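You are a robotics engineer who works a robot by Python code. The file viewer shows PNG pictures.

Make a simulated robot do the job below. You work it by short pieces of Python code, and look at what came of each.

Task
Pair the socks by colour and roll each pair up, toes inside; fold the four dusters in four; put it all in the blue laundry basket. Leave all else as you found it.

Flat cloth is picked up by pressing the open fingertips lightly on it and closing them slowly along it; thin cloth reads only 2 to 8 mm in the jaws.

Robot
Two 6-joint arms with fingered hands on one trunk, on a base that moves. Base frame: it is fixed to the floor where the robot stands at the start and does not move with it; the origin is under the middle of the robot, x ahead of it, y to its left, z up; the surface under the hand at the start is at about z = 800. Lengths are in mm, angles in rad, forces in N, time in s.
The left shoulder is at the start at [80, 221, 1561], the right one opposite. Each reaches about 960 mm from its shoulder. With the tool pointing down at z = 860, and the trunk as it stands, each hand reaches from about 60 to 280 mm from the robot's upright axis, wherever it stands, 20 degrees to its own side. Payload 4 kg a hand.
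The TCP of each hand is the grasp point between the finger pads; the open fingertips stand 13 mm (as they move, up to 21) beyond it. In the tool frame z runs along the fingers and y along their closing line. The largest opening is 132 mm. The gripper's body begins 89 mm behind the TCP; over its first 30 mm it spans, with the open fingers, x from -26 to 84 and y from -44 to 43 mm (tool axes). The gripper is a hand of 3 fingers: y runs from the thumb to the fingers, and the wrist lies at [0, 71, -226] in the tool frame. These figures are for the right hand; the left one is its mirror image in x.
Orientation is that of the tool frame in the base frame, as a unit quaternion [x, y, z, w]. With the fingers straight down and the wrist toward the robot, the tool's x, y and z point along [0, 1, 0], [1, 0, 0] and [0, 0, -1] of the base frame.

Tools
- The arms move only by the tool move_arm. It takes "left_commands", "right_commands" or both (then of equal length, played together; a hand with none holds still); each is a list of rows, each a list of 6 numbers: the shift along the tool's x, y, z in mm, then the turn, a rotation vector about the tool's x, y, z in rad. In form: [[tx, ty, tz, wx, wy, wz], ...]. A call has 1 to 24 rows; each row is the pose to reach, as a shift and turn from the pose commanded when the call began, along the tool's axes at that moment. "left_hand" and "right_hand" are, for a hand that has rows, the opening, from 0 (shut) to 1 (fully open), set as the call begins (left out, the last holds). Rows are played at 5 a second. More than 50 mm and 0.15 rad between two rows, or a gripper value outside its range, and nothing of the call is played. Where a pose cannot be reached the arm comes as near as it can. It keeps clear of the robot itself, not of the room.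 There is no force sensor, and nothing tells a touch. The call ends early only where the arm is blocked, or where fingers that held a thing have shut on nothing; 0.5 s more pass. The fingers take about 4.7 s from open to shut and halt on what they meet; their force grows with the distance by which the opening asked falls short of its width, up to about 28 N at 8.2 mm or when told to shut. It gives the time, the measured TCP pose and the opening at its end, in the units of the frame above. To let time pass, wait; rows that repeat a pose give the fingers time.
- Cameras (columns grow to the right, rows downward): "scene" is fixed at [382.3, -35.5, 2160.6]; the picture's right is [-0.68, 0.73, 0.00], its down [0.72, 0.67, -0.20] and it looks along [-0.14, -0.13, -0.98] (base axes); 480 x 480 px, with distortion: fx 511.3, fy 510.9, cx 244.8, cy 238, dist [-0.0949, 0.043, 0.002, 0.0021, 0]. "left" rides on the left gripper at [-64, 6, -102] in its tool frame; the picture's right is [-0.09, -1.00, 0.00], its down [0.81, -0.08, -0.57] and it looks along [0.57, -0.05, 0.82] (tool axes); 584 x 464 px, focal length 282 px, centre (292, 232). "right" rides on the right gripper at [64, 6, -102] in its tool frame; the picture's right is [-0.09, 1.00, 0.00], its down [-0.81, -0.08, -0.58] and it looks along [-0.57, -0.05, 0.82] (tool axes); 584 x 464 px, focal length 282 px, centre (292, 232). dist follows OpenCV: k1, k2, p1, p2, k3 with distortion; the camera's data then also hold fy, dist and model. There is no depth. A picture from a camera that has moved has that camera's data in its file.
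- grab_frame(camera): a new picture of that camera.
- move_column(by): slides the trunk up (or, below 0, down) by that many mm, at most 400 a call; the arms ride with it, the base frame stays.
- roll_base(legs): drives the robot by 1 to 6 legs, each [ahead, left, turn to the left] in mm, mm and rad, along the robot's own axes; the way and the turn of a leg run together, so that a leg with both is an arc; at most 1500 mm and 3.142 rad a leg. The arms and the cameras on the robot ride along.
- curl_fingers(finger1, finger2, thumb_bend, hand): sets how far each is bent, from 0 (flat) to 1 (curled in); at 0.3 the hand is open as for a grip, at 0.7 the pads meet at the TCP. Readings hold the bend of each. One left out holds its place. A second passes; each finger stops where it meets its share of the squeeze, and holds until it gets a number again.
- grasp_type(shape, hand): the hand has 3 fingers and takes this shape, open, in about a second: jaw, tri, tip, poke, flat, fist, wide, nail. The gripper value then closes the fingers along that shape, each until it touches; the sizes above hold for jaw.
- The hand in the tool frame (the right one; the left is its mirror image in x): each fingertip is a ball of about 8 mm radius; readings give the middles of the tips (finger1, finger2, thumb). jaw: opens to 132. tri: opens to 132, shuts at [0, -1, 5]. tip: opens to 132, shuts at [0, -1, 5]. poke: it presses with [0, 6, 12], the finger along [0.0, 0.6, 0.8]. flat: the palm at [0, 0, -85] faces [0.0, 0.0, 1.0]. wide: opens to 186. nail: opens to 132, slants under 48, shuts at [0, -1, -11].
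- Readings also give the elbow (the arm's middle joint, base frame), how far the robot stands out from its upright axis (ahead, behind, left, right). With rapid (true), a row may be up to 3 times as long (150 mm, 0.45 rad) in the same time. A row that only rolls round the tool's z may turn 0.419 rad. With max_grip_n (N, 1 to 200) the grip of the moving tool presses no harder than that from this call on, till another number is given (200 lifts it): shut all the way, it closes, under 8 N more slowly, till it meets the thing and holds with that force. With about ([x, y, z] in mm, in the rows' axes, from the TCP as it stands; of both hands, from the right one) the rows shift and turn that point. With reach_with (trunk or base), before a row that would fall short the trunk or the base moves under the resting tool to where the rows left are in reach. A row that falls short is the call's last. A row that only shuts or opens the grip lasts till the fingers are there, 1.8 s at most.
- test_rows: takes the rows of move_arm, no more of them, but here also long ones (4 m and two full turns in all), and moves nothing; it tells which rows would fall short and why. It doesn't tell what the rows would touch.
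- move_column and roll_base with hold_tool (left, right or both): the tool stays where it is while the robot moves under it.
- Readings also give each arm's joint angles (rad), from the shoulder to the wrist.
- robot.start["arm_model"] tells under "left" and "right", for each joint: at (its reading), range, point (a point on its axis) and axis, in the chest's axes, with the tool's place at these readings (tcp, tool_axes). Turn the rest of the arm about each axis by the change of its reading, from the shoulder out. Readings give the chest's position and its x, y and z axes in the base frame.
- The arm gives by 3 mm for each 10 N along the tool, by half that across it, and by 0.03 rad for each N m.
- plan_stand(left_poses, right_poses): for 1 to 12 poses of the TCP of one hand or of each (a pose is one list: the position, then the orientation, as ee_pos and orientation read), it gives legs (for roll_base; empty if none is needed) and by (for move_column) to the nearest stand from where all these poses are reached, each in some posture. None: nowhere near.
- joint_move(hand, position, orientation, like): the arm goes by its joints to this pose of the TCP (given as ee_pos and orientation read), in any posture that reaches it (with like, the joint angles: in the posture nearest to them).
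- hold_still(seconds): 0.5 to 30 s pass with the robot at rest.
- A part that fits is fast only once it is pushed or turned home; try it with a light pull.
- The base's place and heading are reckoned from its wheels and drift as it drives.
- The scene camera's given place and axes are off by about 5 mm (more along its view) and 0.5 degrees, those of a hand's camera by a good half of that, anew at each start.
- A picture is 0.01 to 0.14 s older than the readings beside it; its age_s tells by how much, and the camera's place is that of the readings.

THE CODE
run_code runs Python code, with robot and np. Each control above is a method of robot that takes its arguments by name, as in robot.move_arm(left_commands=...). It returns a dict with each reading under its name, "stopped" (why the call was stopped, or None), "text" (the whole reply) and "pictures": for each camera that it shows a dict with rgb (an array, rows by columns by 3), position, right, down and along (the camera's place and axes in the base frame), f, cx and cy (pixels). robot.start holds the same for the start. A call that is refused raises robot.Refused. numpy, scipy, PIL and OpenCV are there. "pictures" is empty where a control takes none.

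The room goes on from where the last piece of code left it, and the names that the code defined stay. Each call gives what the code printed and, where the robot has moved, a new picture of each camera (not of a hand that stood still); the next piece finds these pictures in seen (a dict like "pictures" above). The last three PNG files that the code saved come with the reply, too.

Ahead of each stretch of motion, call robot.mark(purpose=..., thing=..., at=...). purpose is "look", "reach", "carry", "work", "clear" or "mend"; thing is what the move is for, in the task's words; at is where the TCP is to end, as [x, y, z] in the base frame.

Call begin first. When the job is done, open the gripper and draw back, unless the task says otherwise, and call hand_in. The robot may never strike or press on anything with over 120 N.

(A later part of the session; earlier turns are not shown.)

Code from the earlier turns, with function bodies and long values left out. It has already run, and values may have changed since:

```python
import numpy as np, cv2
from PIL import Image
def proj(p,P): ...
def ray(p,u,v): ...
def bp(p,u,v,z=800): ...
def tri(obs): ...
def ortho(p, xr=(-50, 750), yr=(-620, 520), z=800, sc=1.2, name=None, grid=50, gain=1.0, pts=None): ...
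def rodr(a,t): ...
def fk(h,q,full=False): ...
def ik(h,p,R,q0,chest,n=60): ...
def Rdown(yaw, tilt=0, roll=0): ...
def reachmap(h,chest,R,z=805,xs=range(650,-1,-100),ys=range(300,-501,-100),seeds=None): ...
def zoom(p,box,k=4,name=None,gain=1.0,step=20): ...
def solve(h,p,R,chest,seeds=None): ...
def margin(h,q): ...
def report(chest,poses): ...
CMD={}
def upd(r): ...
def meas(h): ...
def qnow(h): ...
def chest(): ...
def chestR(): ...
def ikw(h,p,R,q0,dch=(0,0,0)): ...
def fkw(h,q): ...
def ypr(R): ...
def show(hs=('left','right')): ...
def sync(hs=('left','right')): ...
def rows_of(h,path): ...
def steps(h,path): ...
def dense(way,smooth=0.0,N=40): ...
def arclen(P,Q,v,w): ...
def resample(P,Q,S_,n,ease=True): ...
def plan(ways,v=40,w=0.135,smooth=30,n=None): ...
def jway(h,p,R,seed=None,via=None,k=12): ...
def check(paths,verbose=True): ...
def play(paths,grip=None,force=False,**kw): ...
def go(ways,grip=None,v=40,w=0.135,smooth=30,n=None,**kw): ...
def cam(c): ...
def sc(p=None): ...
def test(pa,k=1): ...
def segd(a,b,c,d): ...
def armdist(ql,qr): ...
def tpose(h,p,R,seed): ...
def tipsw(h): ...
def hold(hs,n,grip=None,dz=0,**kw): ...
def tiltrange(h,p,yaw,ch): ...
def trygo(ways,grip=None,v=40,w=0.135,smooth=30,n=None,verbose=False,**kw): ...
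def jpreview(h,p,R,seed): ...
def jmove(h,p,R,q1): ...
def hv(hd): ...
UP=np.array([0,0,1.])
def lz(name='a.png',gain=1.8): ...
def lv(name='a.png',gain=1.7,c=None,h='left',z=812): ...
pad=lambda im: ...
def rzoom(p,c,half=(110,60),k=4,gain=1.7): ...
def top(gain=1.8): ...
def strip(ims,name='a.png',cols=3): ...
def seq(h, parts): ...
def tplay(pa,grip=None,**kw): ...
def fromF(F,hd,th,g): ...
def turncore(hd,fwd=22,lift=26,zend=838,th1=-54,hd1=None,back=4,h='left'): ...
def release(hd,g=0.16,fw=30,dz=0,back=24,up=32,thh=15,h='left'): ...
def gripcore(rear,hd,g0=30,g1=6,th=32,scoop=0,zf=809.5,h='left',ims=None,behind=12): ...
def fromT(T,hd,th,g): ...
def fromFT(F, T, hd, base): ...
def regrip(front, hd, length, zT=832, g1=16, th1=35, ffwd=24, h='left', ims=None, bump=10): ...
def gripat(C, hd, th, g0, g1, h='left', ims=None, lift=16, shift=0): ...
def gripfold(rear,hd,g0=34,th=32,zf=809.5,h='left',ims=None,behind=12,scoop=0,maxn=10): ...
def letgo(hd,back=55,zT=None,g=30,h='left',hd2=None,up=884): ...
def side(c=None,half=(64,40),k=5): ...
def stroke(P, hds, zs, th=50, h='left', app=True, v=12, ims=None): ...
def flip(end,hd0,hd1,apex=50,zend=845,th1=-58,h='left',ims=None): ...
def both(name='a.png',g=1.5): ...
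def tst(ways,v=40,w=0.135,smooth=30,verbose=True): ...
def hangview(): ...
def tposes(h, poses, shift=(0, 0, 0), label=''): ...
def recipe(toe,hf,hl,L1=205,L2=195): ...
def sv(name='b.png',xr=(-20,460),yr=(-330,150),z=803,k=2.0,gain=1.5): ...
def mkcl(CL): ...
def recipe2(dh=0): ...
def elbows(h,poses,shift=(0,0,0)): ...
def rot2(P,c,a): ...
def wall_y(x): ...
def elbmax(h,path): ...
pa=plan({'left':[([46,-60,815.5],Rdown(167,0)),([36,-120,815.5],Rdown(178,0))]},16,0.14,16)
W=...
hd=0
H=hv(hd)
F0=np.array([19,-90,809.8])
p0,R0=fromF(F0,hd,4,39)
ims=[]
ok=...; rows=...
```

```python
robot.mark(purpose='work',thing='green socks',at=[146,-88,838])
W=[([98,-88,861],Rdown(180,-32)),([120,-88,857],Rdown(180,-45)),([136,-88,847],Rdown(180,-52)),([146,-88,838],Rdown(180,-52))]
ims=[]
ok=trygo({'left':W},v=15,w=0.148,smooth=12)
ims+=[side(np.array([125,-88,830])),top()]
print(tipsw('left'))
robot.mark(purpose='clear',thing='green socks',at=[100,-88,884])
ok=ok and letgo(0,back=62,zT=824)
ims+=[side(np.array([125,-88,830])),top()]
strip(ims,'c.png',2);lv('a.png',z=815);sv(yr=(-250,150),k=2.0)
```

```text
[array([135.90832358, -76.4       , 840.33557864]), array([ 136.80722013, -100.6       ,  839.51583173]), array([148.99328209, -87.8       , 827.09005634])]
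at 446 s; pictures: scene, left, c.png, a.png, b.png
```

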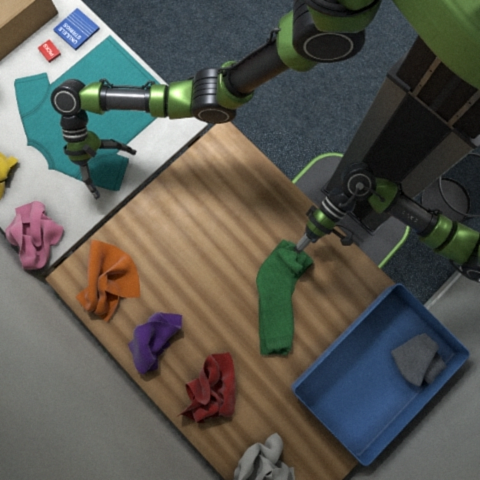

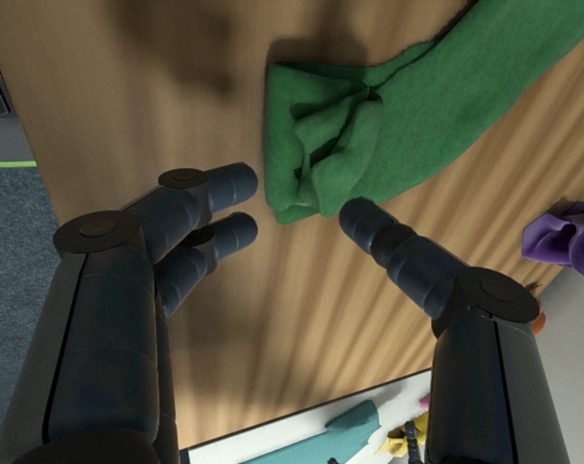

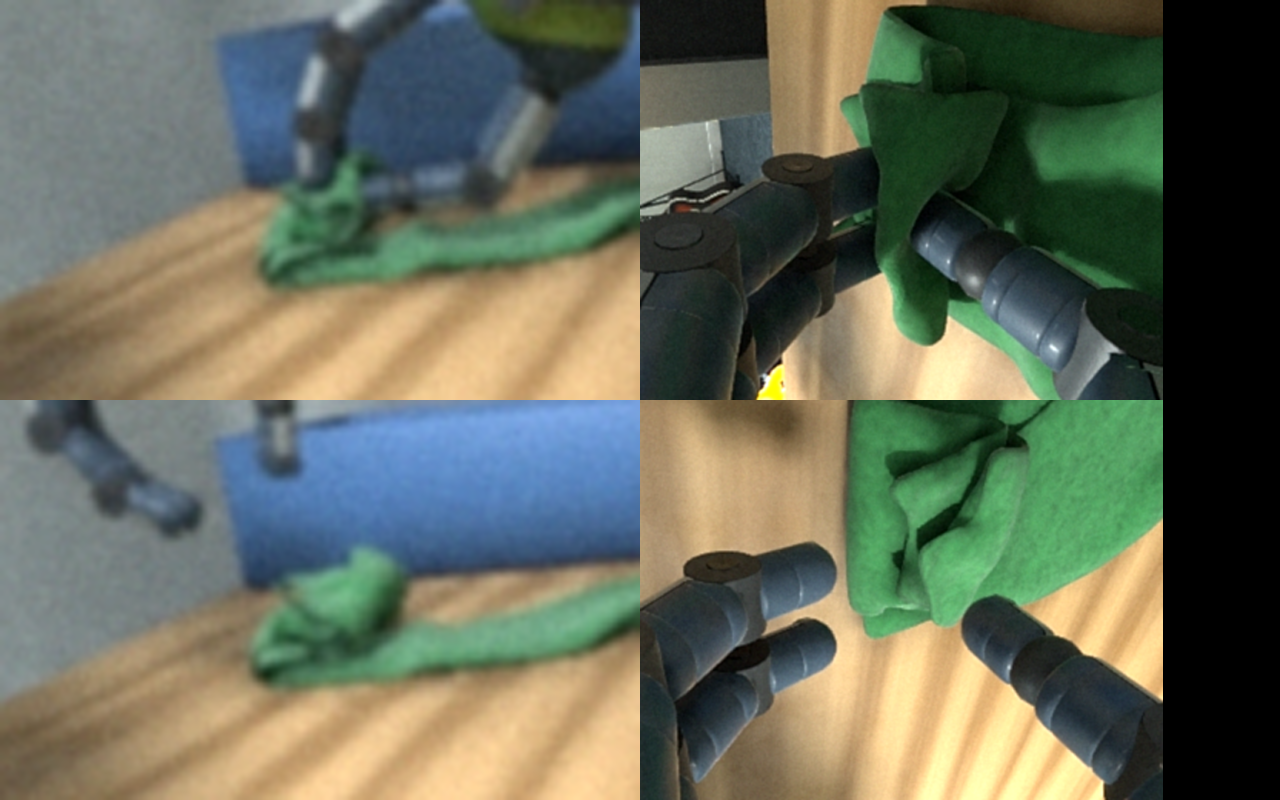

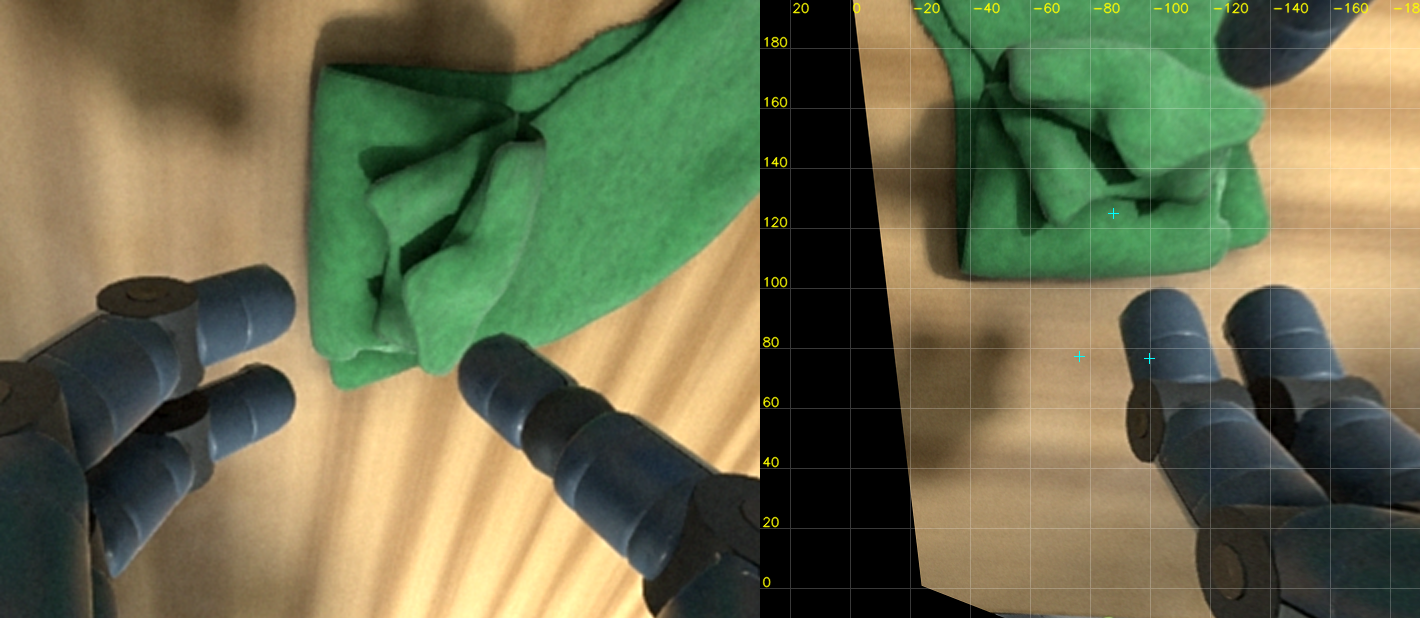

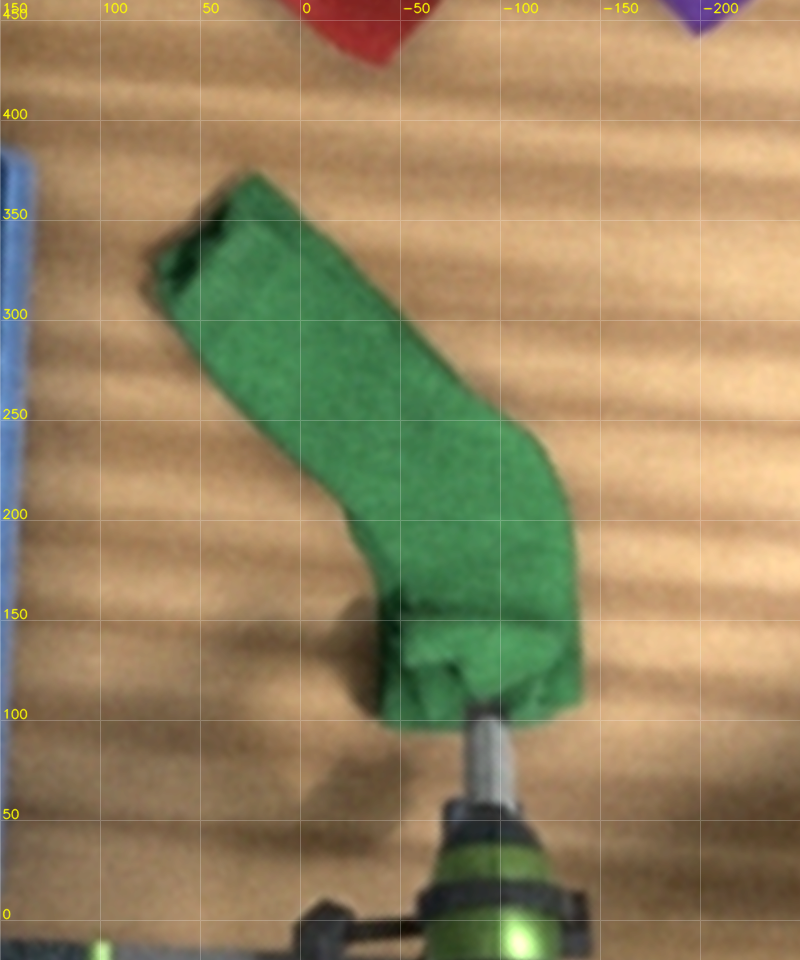

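```python
robot.mark(purpose='work',thing='green socks',at=[212,-78,846])
ims=[]
ok=gripfold([101,-84],0,g0=38,th=31,scoop=3,ims=ims,maxn=12);show(['left'])
ok=ok and flip([212,-78],0,16,apex=52,zend=846,th1=-60,ims=ims)
strip(ims,'c.png',2);sv(yr=(-250,150),k=2.0);print(tipsw('left'))
```

```text
t 449.3 stopped None chest [-178.1, -73.5, 1411.4]
left [109.5 -84.1 819.2] [1.799e+02 3.110e+01 1.000e-01] cmd [109.6 -84.  818.7] gap 0.0 q [-1.44, -0.38, 1.85, -1.25, -1.41, -1.51] tips [[-11.7, 4.8, 5.8], [12.1, 5.7, 6.2], [0.0, -13.9, 5.8]]
[array([202.12158248, -67.73057757, 847.70666299]), array([206.80041766, -91.97172136, 848.37408264]), array([212.39968745, -77.41245349, 836.78504055])]
at 453 s; pictures: scene, left, c.png, b.png
```

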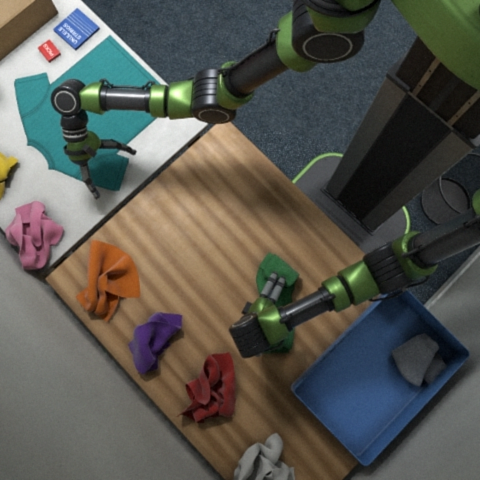

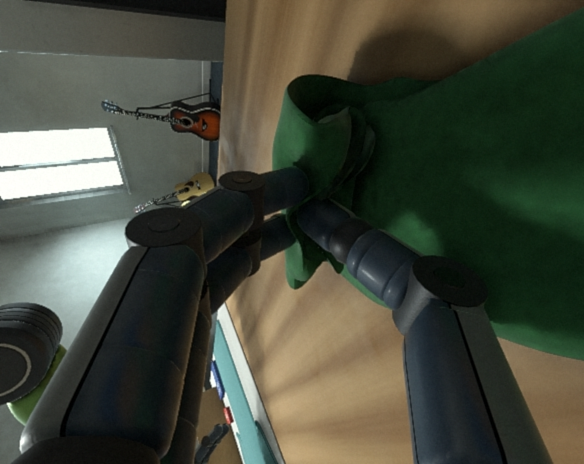

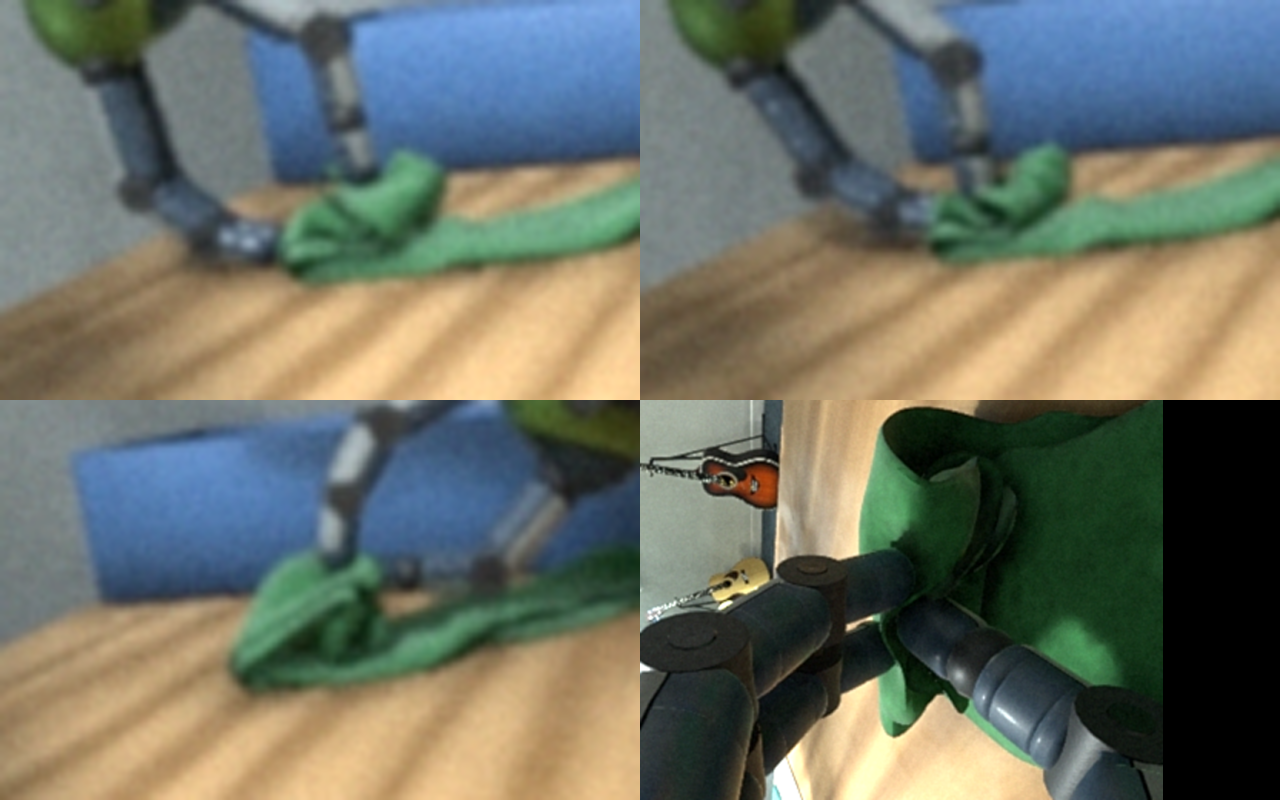

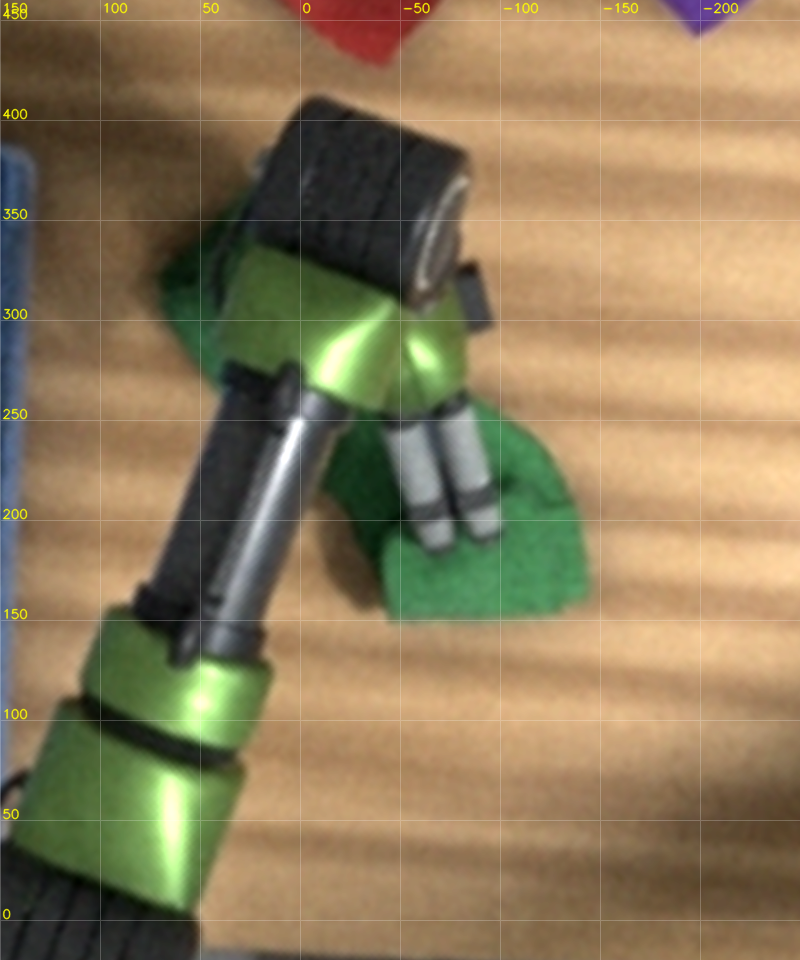

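```python
robot.mark(purpose='clear',thing='green socks',at=[165,-88,888])
ims=[]
ok=letgo(16,back=62,zT=830,hd2=10,up=890)
ims+=[side(np.array([185,-88,830])),top()]
strip(ims,'c.png',2);lv('a.png',z=820);sv(yr=(-250,150),k=2.0)
```

```text
at 456 s; pictures: scene, left, c.png, a.png, b.png
```

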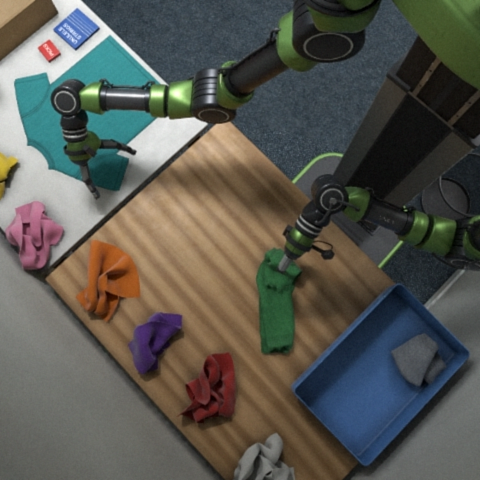

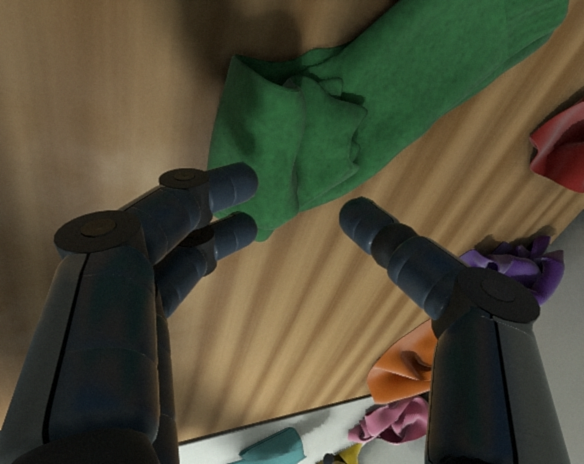

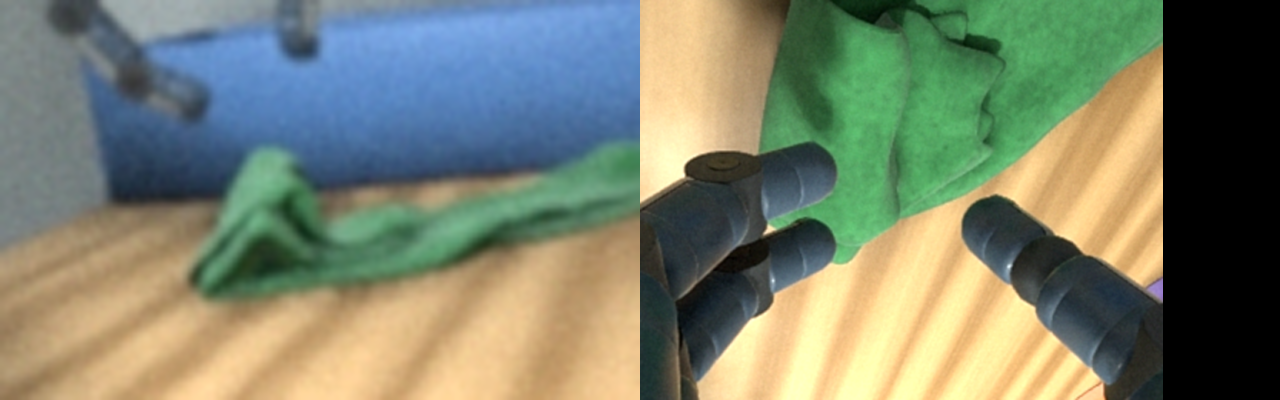

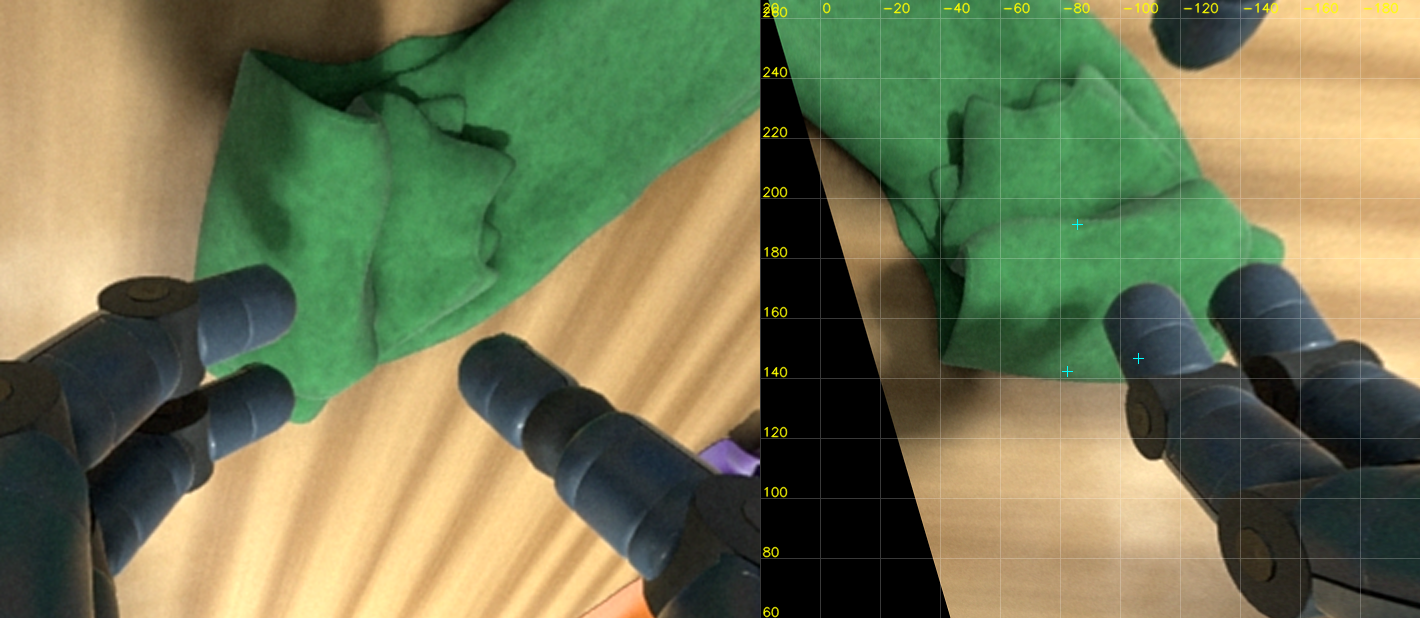

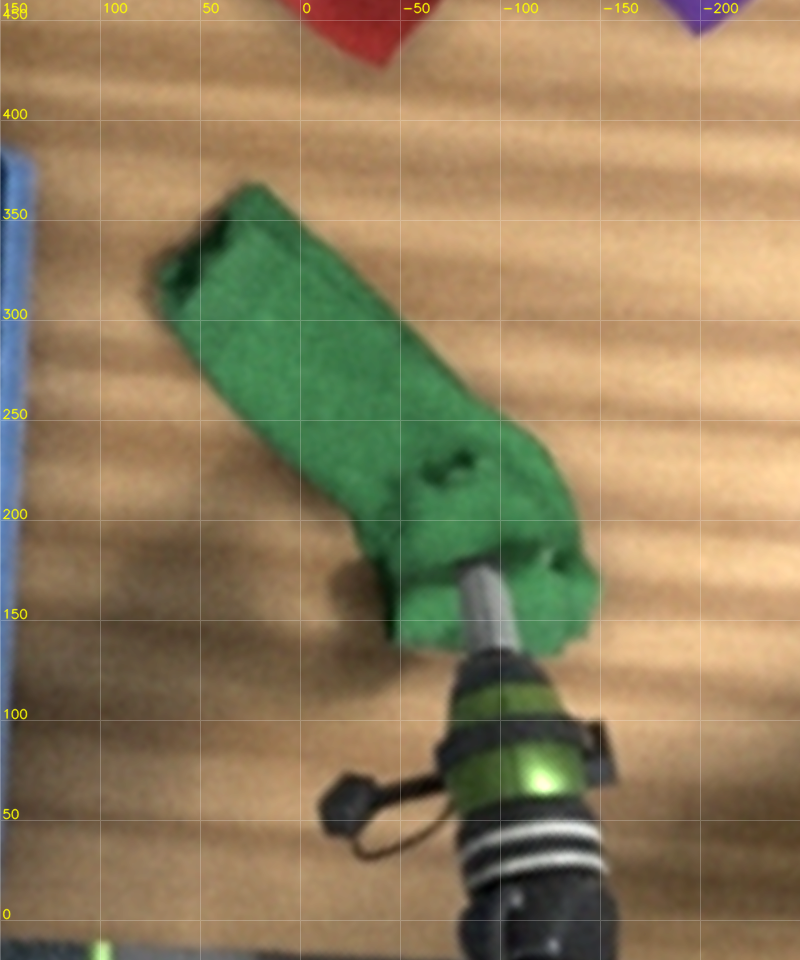

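```python
pl=cam('left');pr=cam('right');ps=sc()
rr=dict(pr);rr['rgb']=np.ascontiguousarray(pr['rgb'][::-1,::-1])
uv=proj(pr,np.array([185,-88,825.]));u,v=int(583-uv[0]),int(463-uv[1]);print(u,v)
a=zoom(rr,(u-40,v-30,u+40,v+30),10,gain=1.8,step=10)
b=zoom(pl,(190,40,400,240),3,gain=2,step=20)
Image.fromarray(np.hstack([a,b])).save('a.png')
for q in ([170,-50,848],[175,-90,845],[185,-130,830],[140,-130,802],[235,-85,812]):
    w=proj(pr,np.array(q,float));print(q,np.round([583-w[0],463-w[1]],1),np.round(proj(pl,np.array(q,float))))
```

```text
252 161
[170, -50, 848] [247.5 148.8] [292.  99.]
[175, -90, 845] [246.3 152.6] [280. 175.]
[185, -130, 830] [248.3 162.8] [274. 221.]
[140, -130, 802] [228.8 178.2] [202. 197.]
[235, -85, 812] [276.3 165.7] [344. 158.]
at 456 s; pictures: a.png
```

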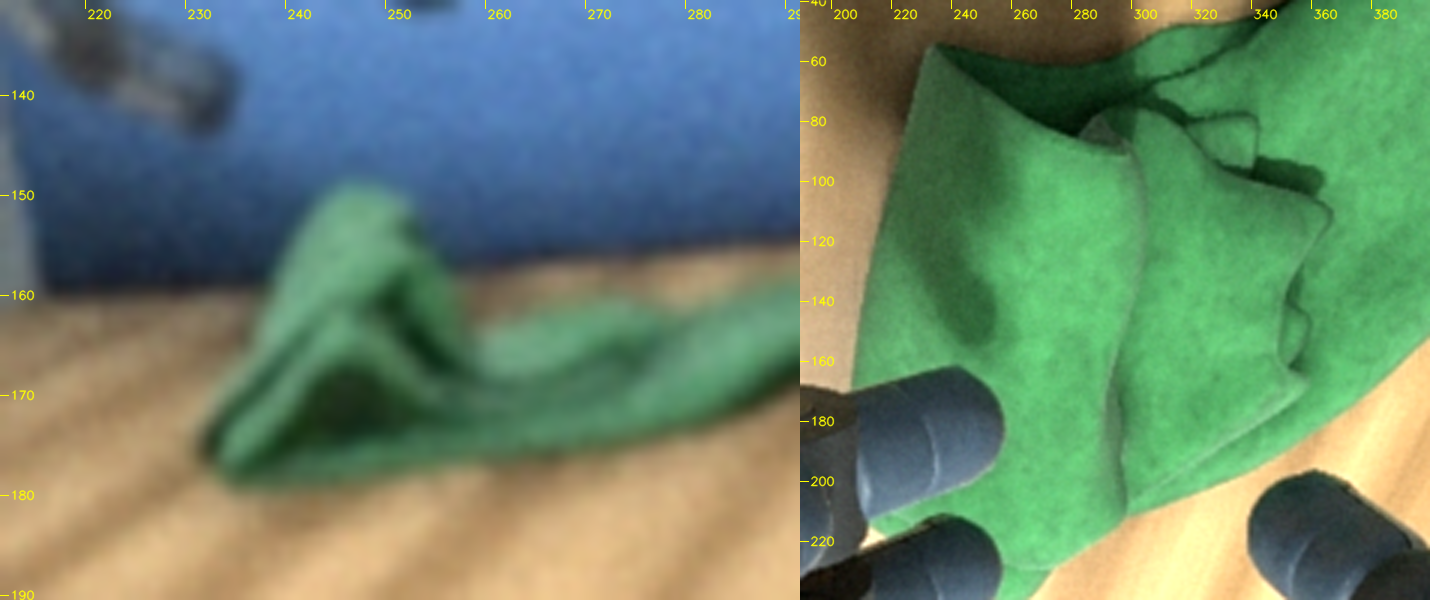

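```python
robot.mark(purpose='mend',thing='green socks',at=[174,-86,829])
ims=[]
R0=Rdown(186,2)
ok=trygo({'left':[([173,-87,868],Rdown(187,6)),([174,-86,845],R0),([174,-86,829],R0)]},grip={'left':34/132},v=16,w=0.14,smooth=10)
ims.append(side())
if ok:
    ok=tplay({'left':[([174,-86,829-0.3*i],R0) for i in range(6)]},{'left':0},max_grip_n=12);ims.append(side());show(['left'])
    robot.mark(purpose='work',thing='green socks',at=[224,-67,843])
    ok=ok and trygo({'left':[([174,-86,852],Rdown(186,-5)),([180,-84,874],Rdown(188,-22))]},v=15,w=0.148,smooth=10)
    ims+=[side(np.array([180,-85,840])),top()]
strip(ims,'c.png',2)
```

```text
t 461.3 stopped None chest [-177.7, -73.9, 1411.4]
left [173.9 -86.  827.5] [-174.2    2.2    0. ] cmd [174.  -86.  827.5] gap 0.0 q [-0.89, -0.19, 1.92, -0.62, -1.32, -2.11] tips [[-11.2, 8.9, 5.5], [11.4, 8.9, 6.1], [0.2, -11.8, 4.8]]
at 463 s; pictures: scene, left, c.png
```

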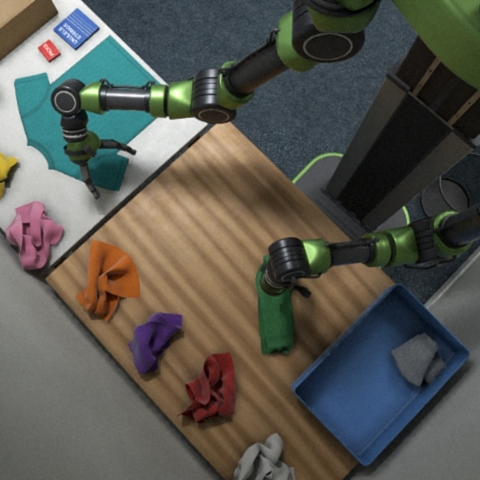

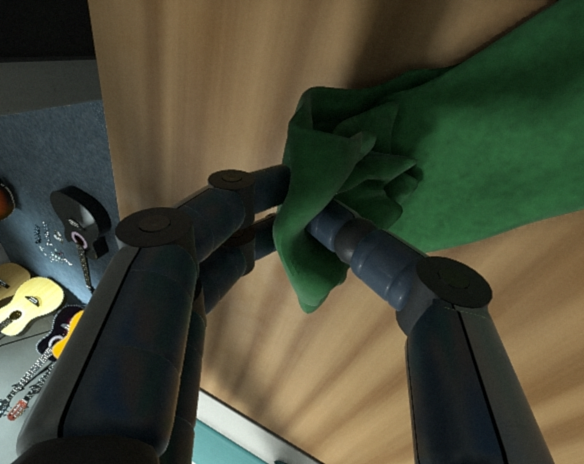

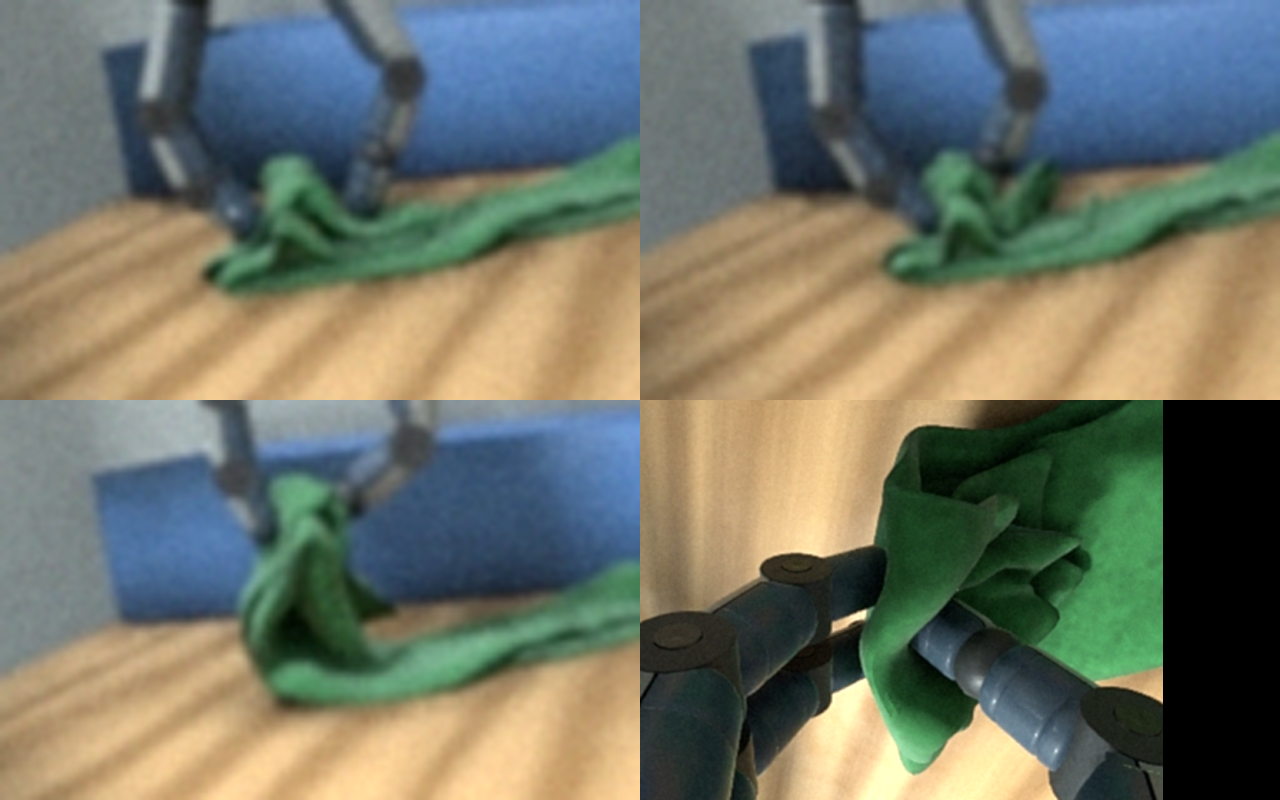

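```python
robot.mark(purpose='work',thing='green socks',at=[234,-63,843])
ims=[]
ok=trygo({'left':[([192,-82,879],Rdown(191,-44)),([208,-76,872],Rdown(196,-62))]},v=15,w=0.148,smooth=10)
ims+=[side(np.array([195,-80,840])),top()]
ok=ok and trygo({'left':[([224,-68,857],Rdown(201,-62)),([235,-62,843],Rdown(204,-60))]},v=12,w=0.148,smooth=10)
ims+=[side(np.array([205,-75,835])),top()]
strip(ims,'c.png',2);sv(yr=(-250,150),k=2.0)
```

```text
at 467 s; pictures: scene, left, c.png, b.png
```

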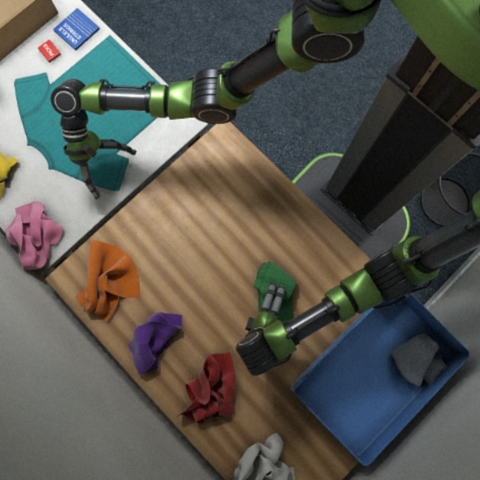

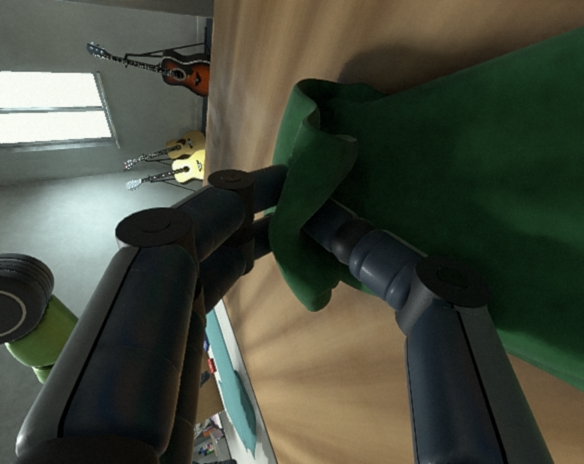

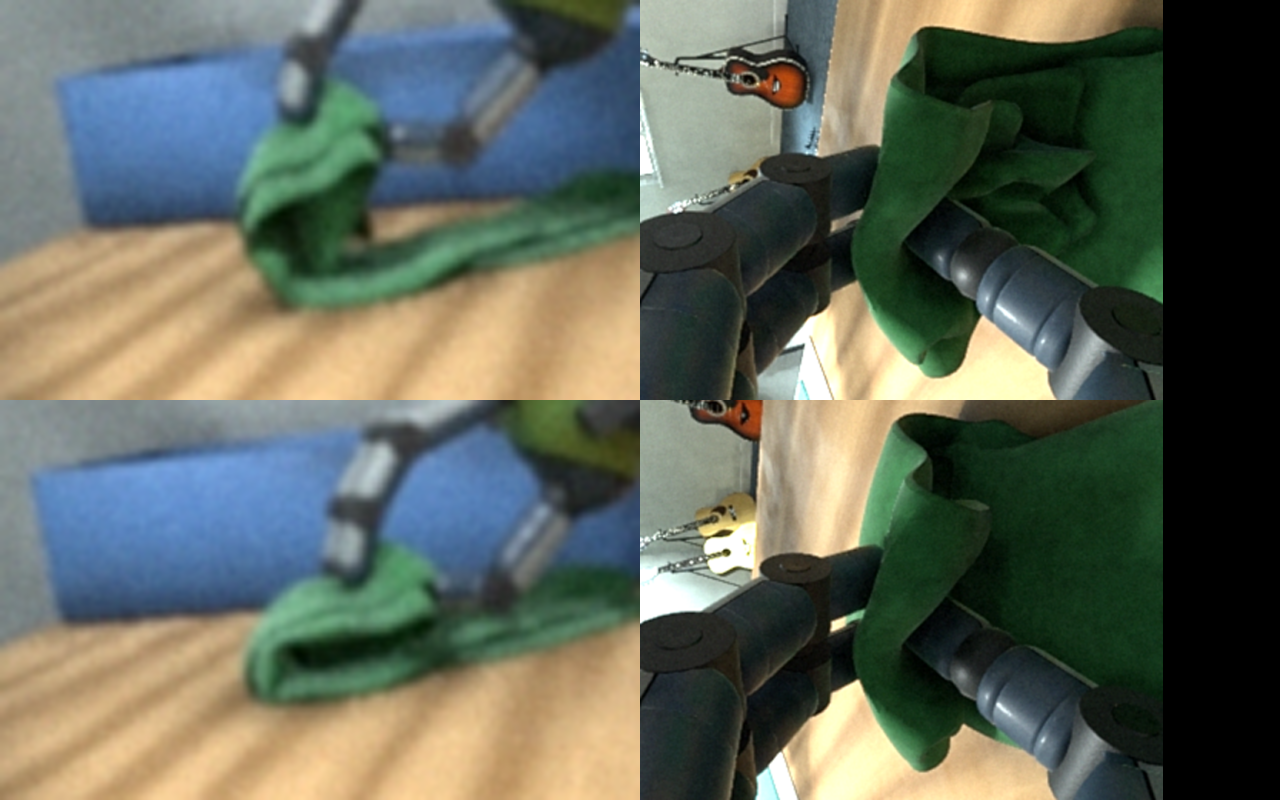

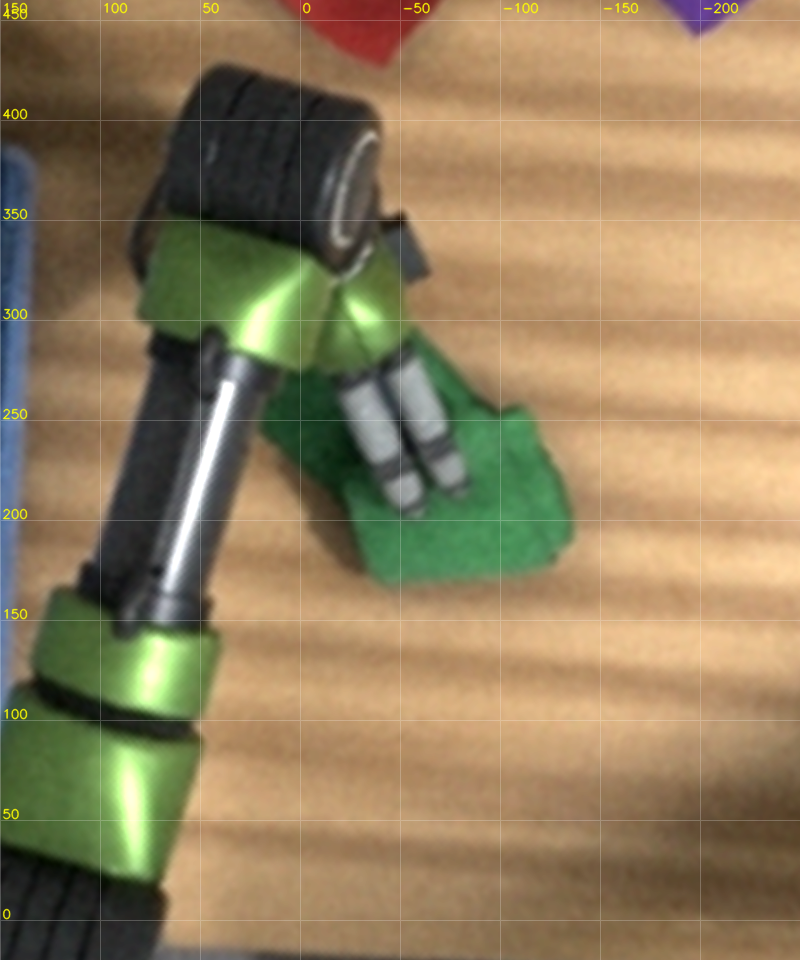

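```python
robot.mark(purpose='clear',thing='green socks',at=[190,-82,888])
ims=[];print(tipsw('left'))
ok=letgo(24,back=62,zT=826,hd2=16,up=890,g=34)
ims+=[side(np.array([205,-80,830])),top()]
strip(ims,'c.png',2);lv('a.png',z=820);sv(yr=(-250,150),k=2.0)
```

```text
[array([219.91854917, -55.44149017, 848.01048539]), array([229.86013454, -77.83237749, 846.42522663]), array([235.17184645, -61.83012317, 833.2110837 ])]
at 471 s; pictures: scene, left, c.png, a.png, b.png
```

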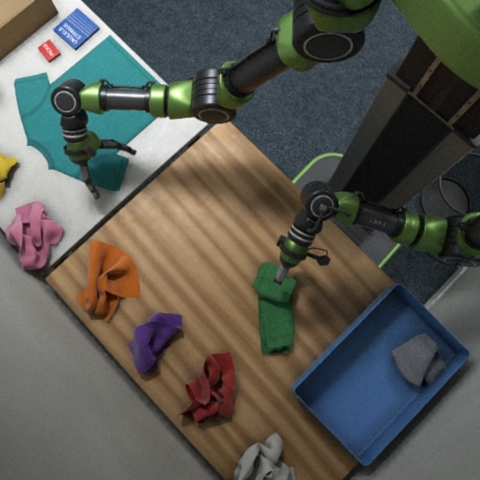

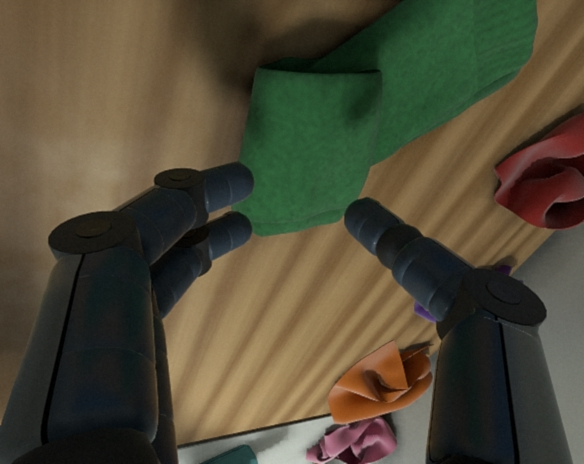

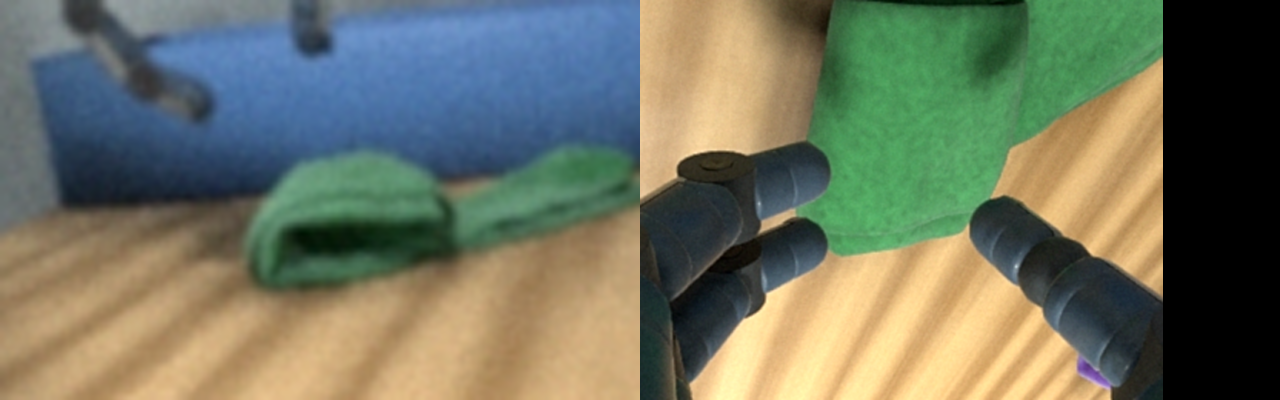

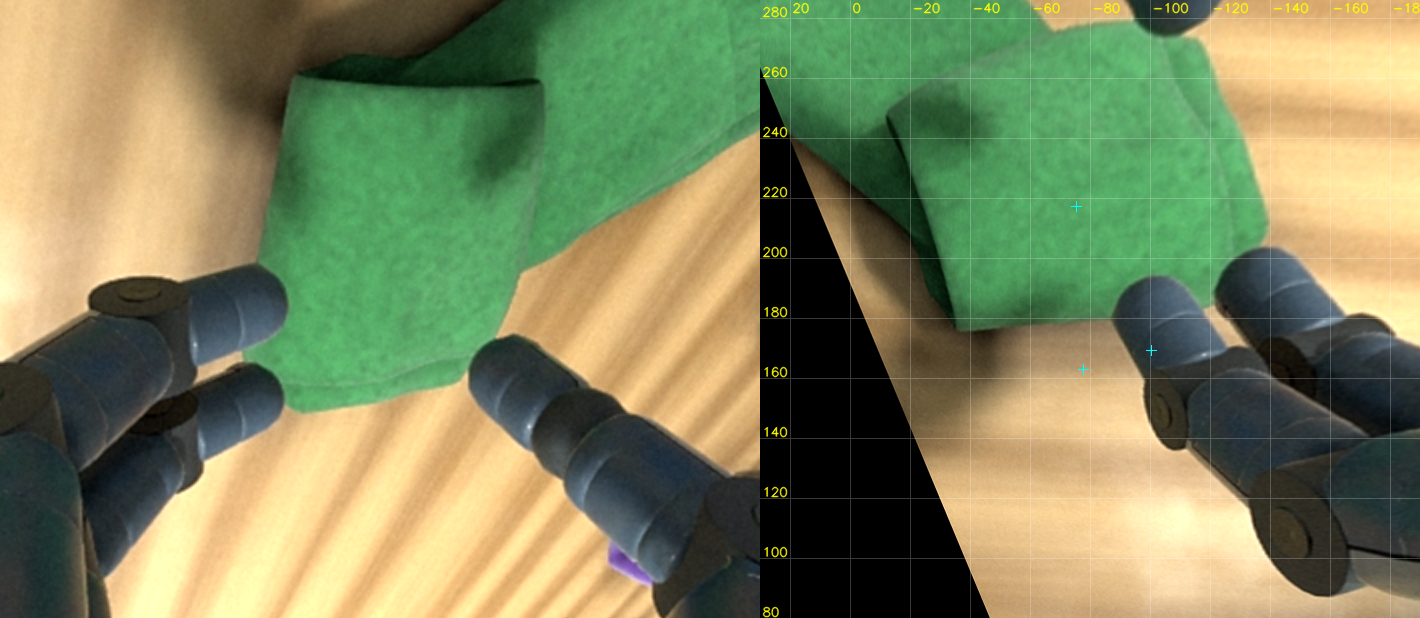

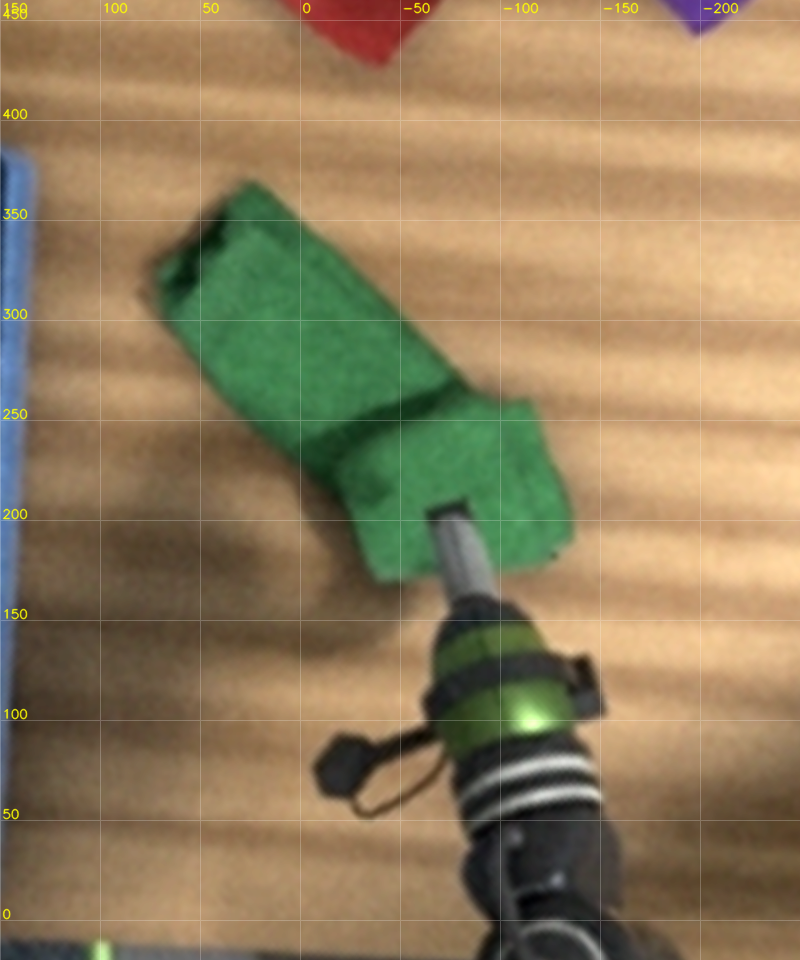

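```python
robot.mark(purpose='work',thing='green socks',at=[270,-26,847])
ims=[]
ok=gripfold([177,-84],12,g0=42,th=32,scoop=3,ims=ims,maxn=12);show(['left'])
ok=ok and flip([271,-26],12,38,apex=52,zend=847,th1=-58,ims=ims)
strip(ims,'c.png',2);sv(yr=(-250,150),k=2.0);print(tipsw('left'))
```

```text
t 474.3 stopped None chest [-178.0, -73.9, 1411.4]
left [184.7 -82.6 820.1] [-1.681e+02  3.210e+01  1.000e-01] cmd [185.2 -82.3 818.8] gap 0.0 q [-1.19, -0.24, 1.73, -1.27, -1.38, -1.55] tips [[-12.5, 6.5, 5.8], [12.2, 6.8, 5.9], [-0.4, -15.3, 5.4]]
[array([256.77478538, -22.5472283 , 849.4053624 ]), array([272.55107353, -39.79505209, 848.34644472]), array([272.86878999, -24.73835137, 835.8686717 ])]
at 479 s; pictures: scene, left, c.png, b.png
```

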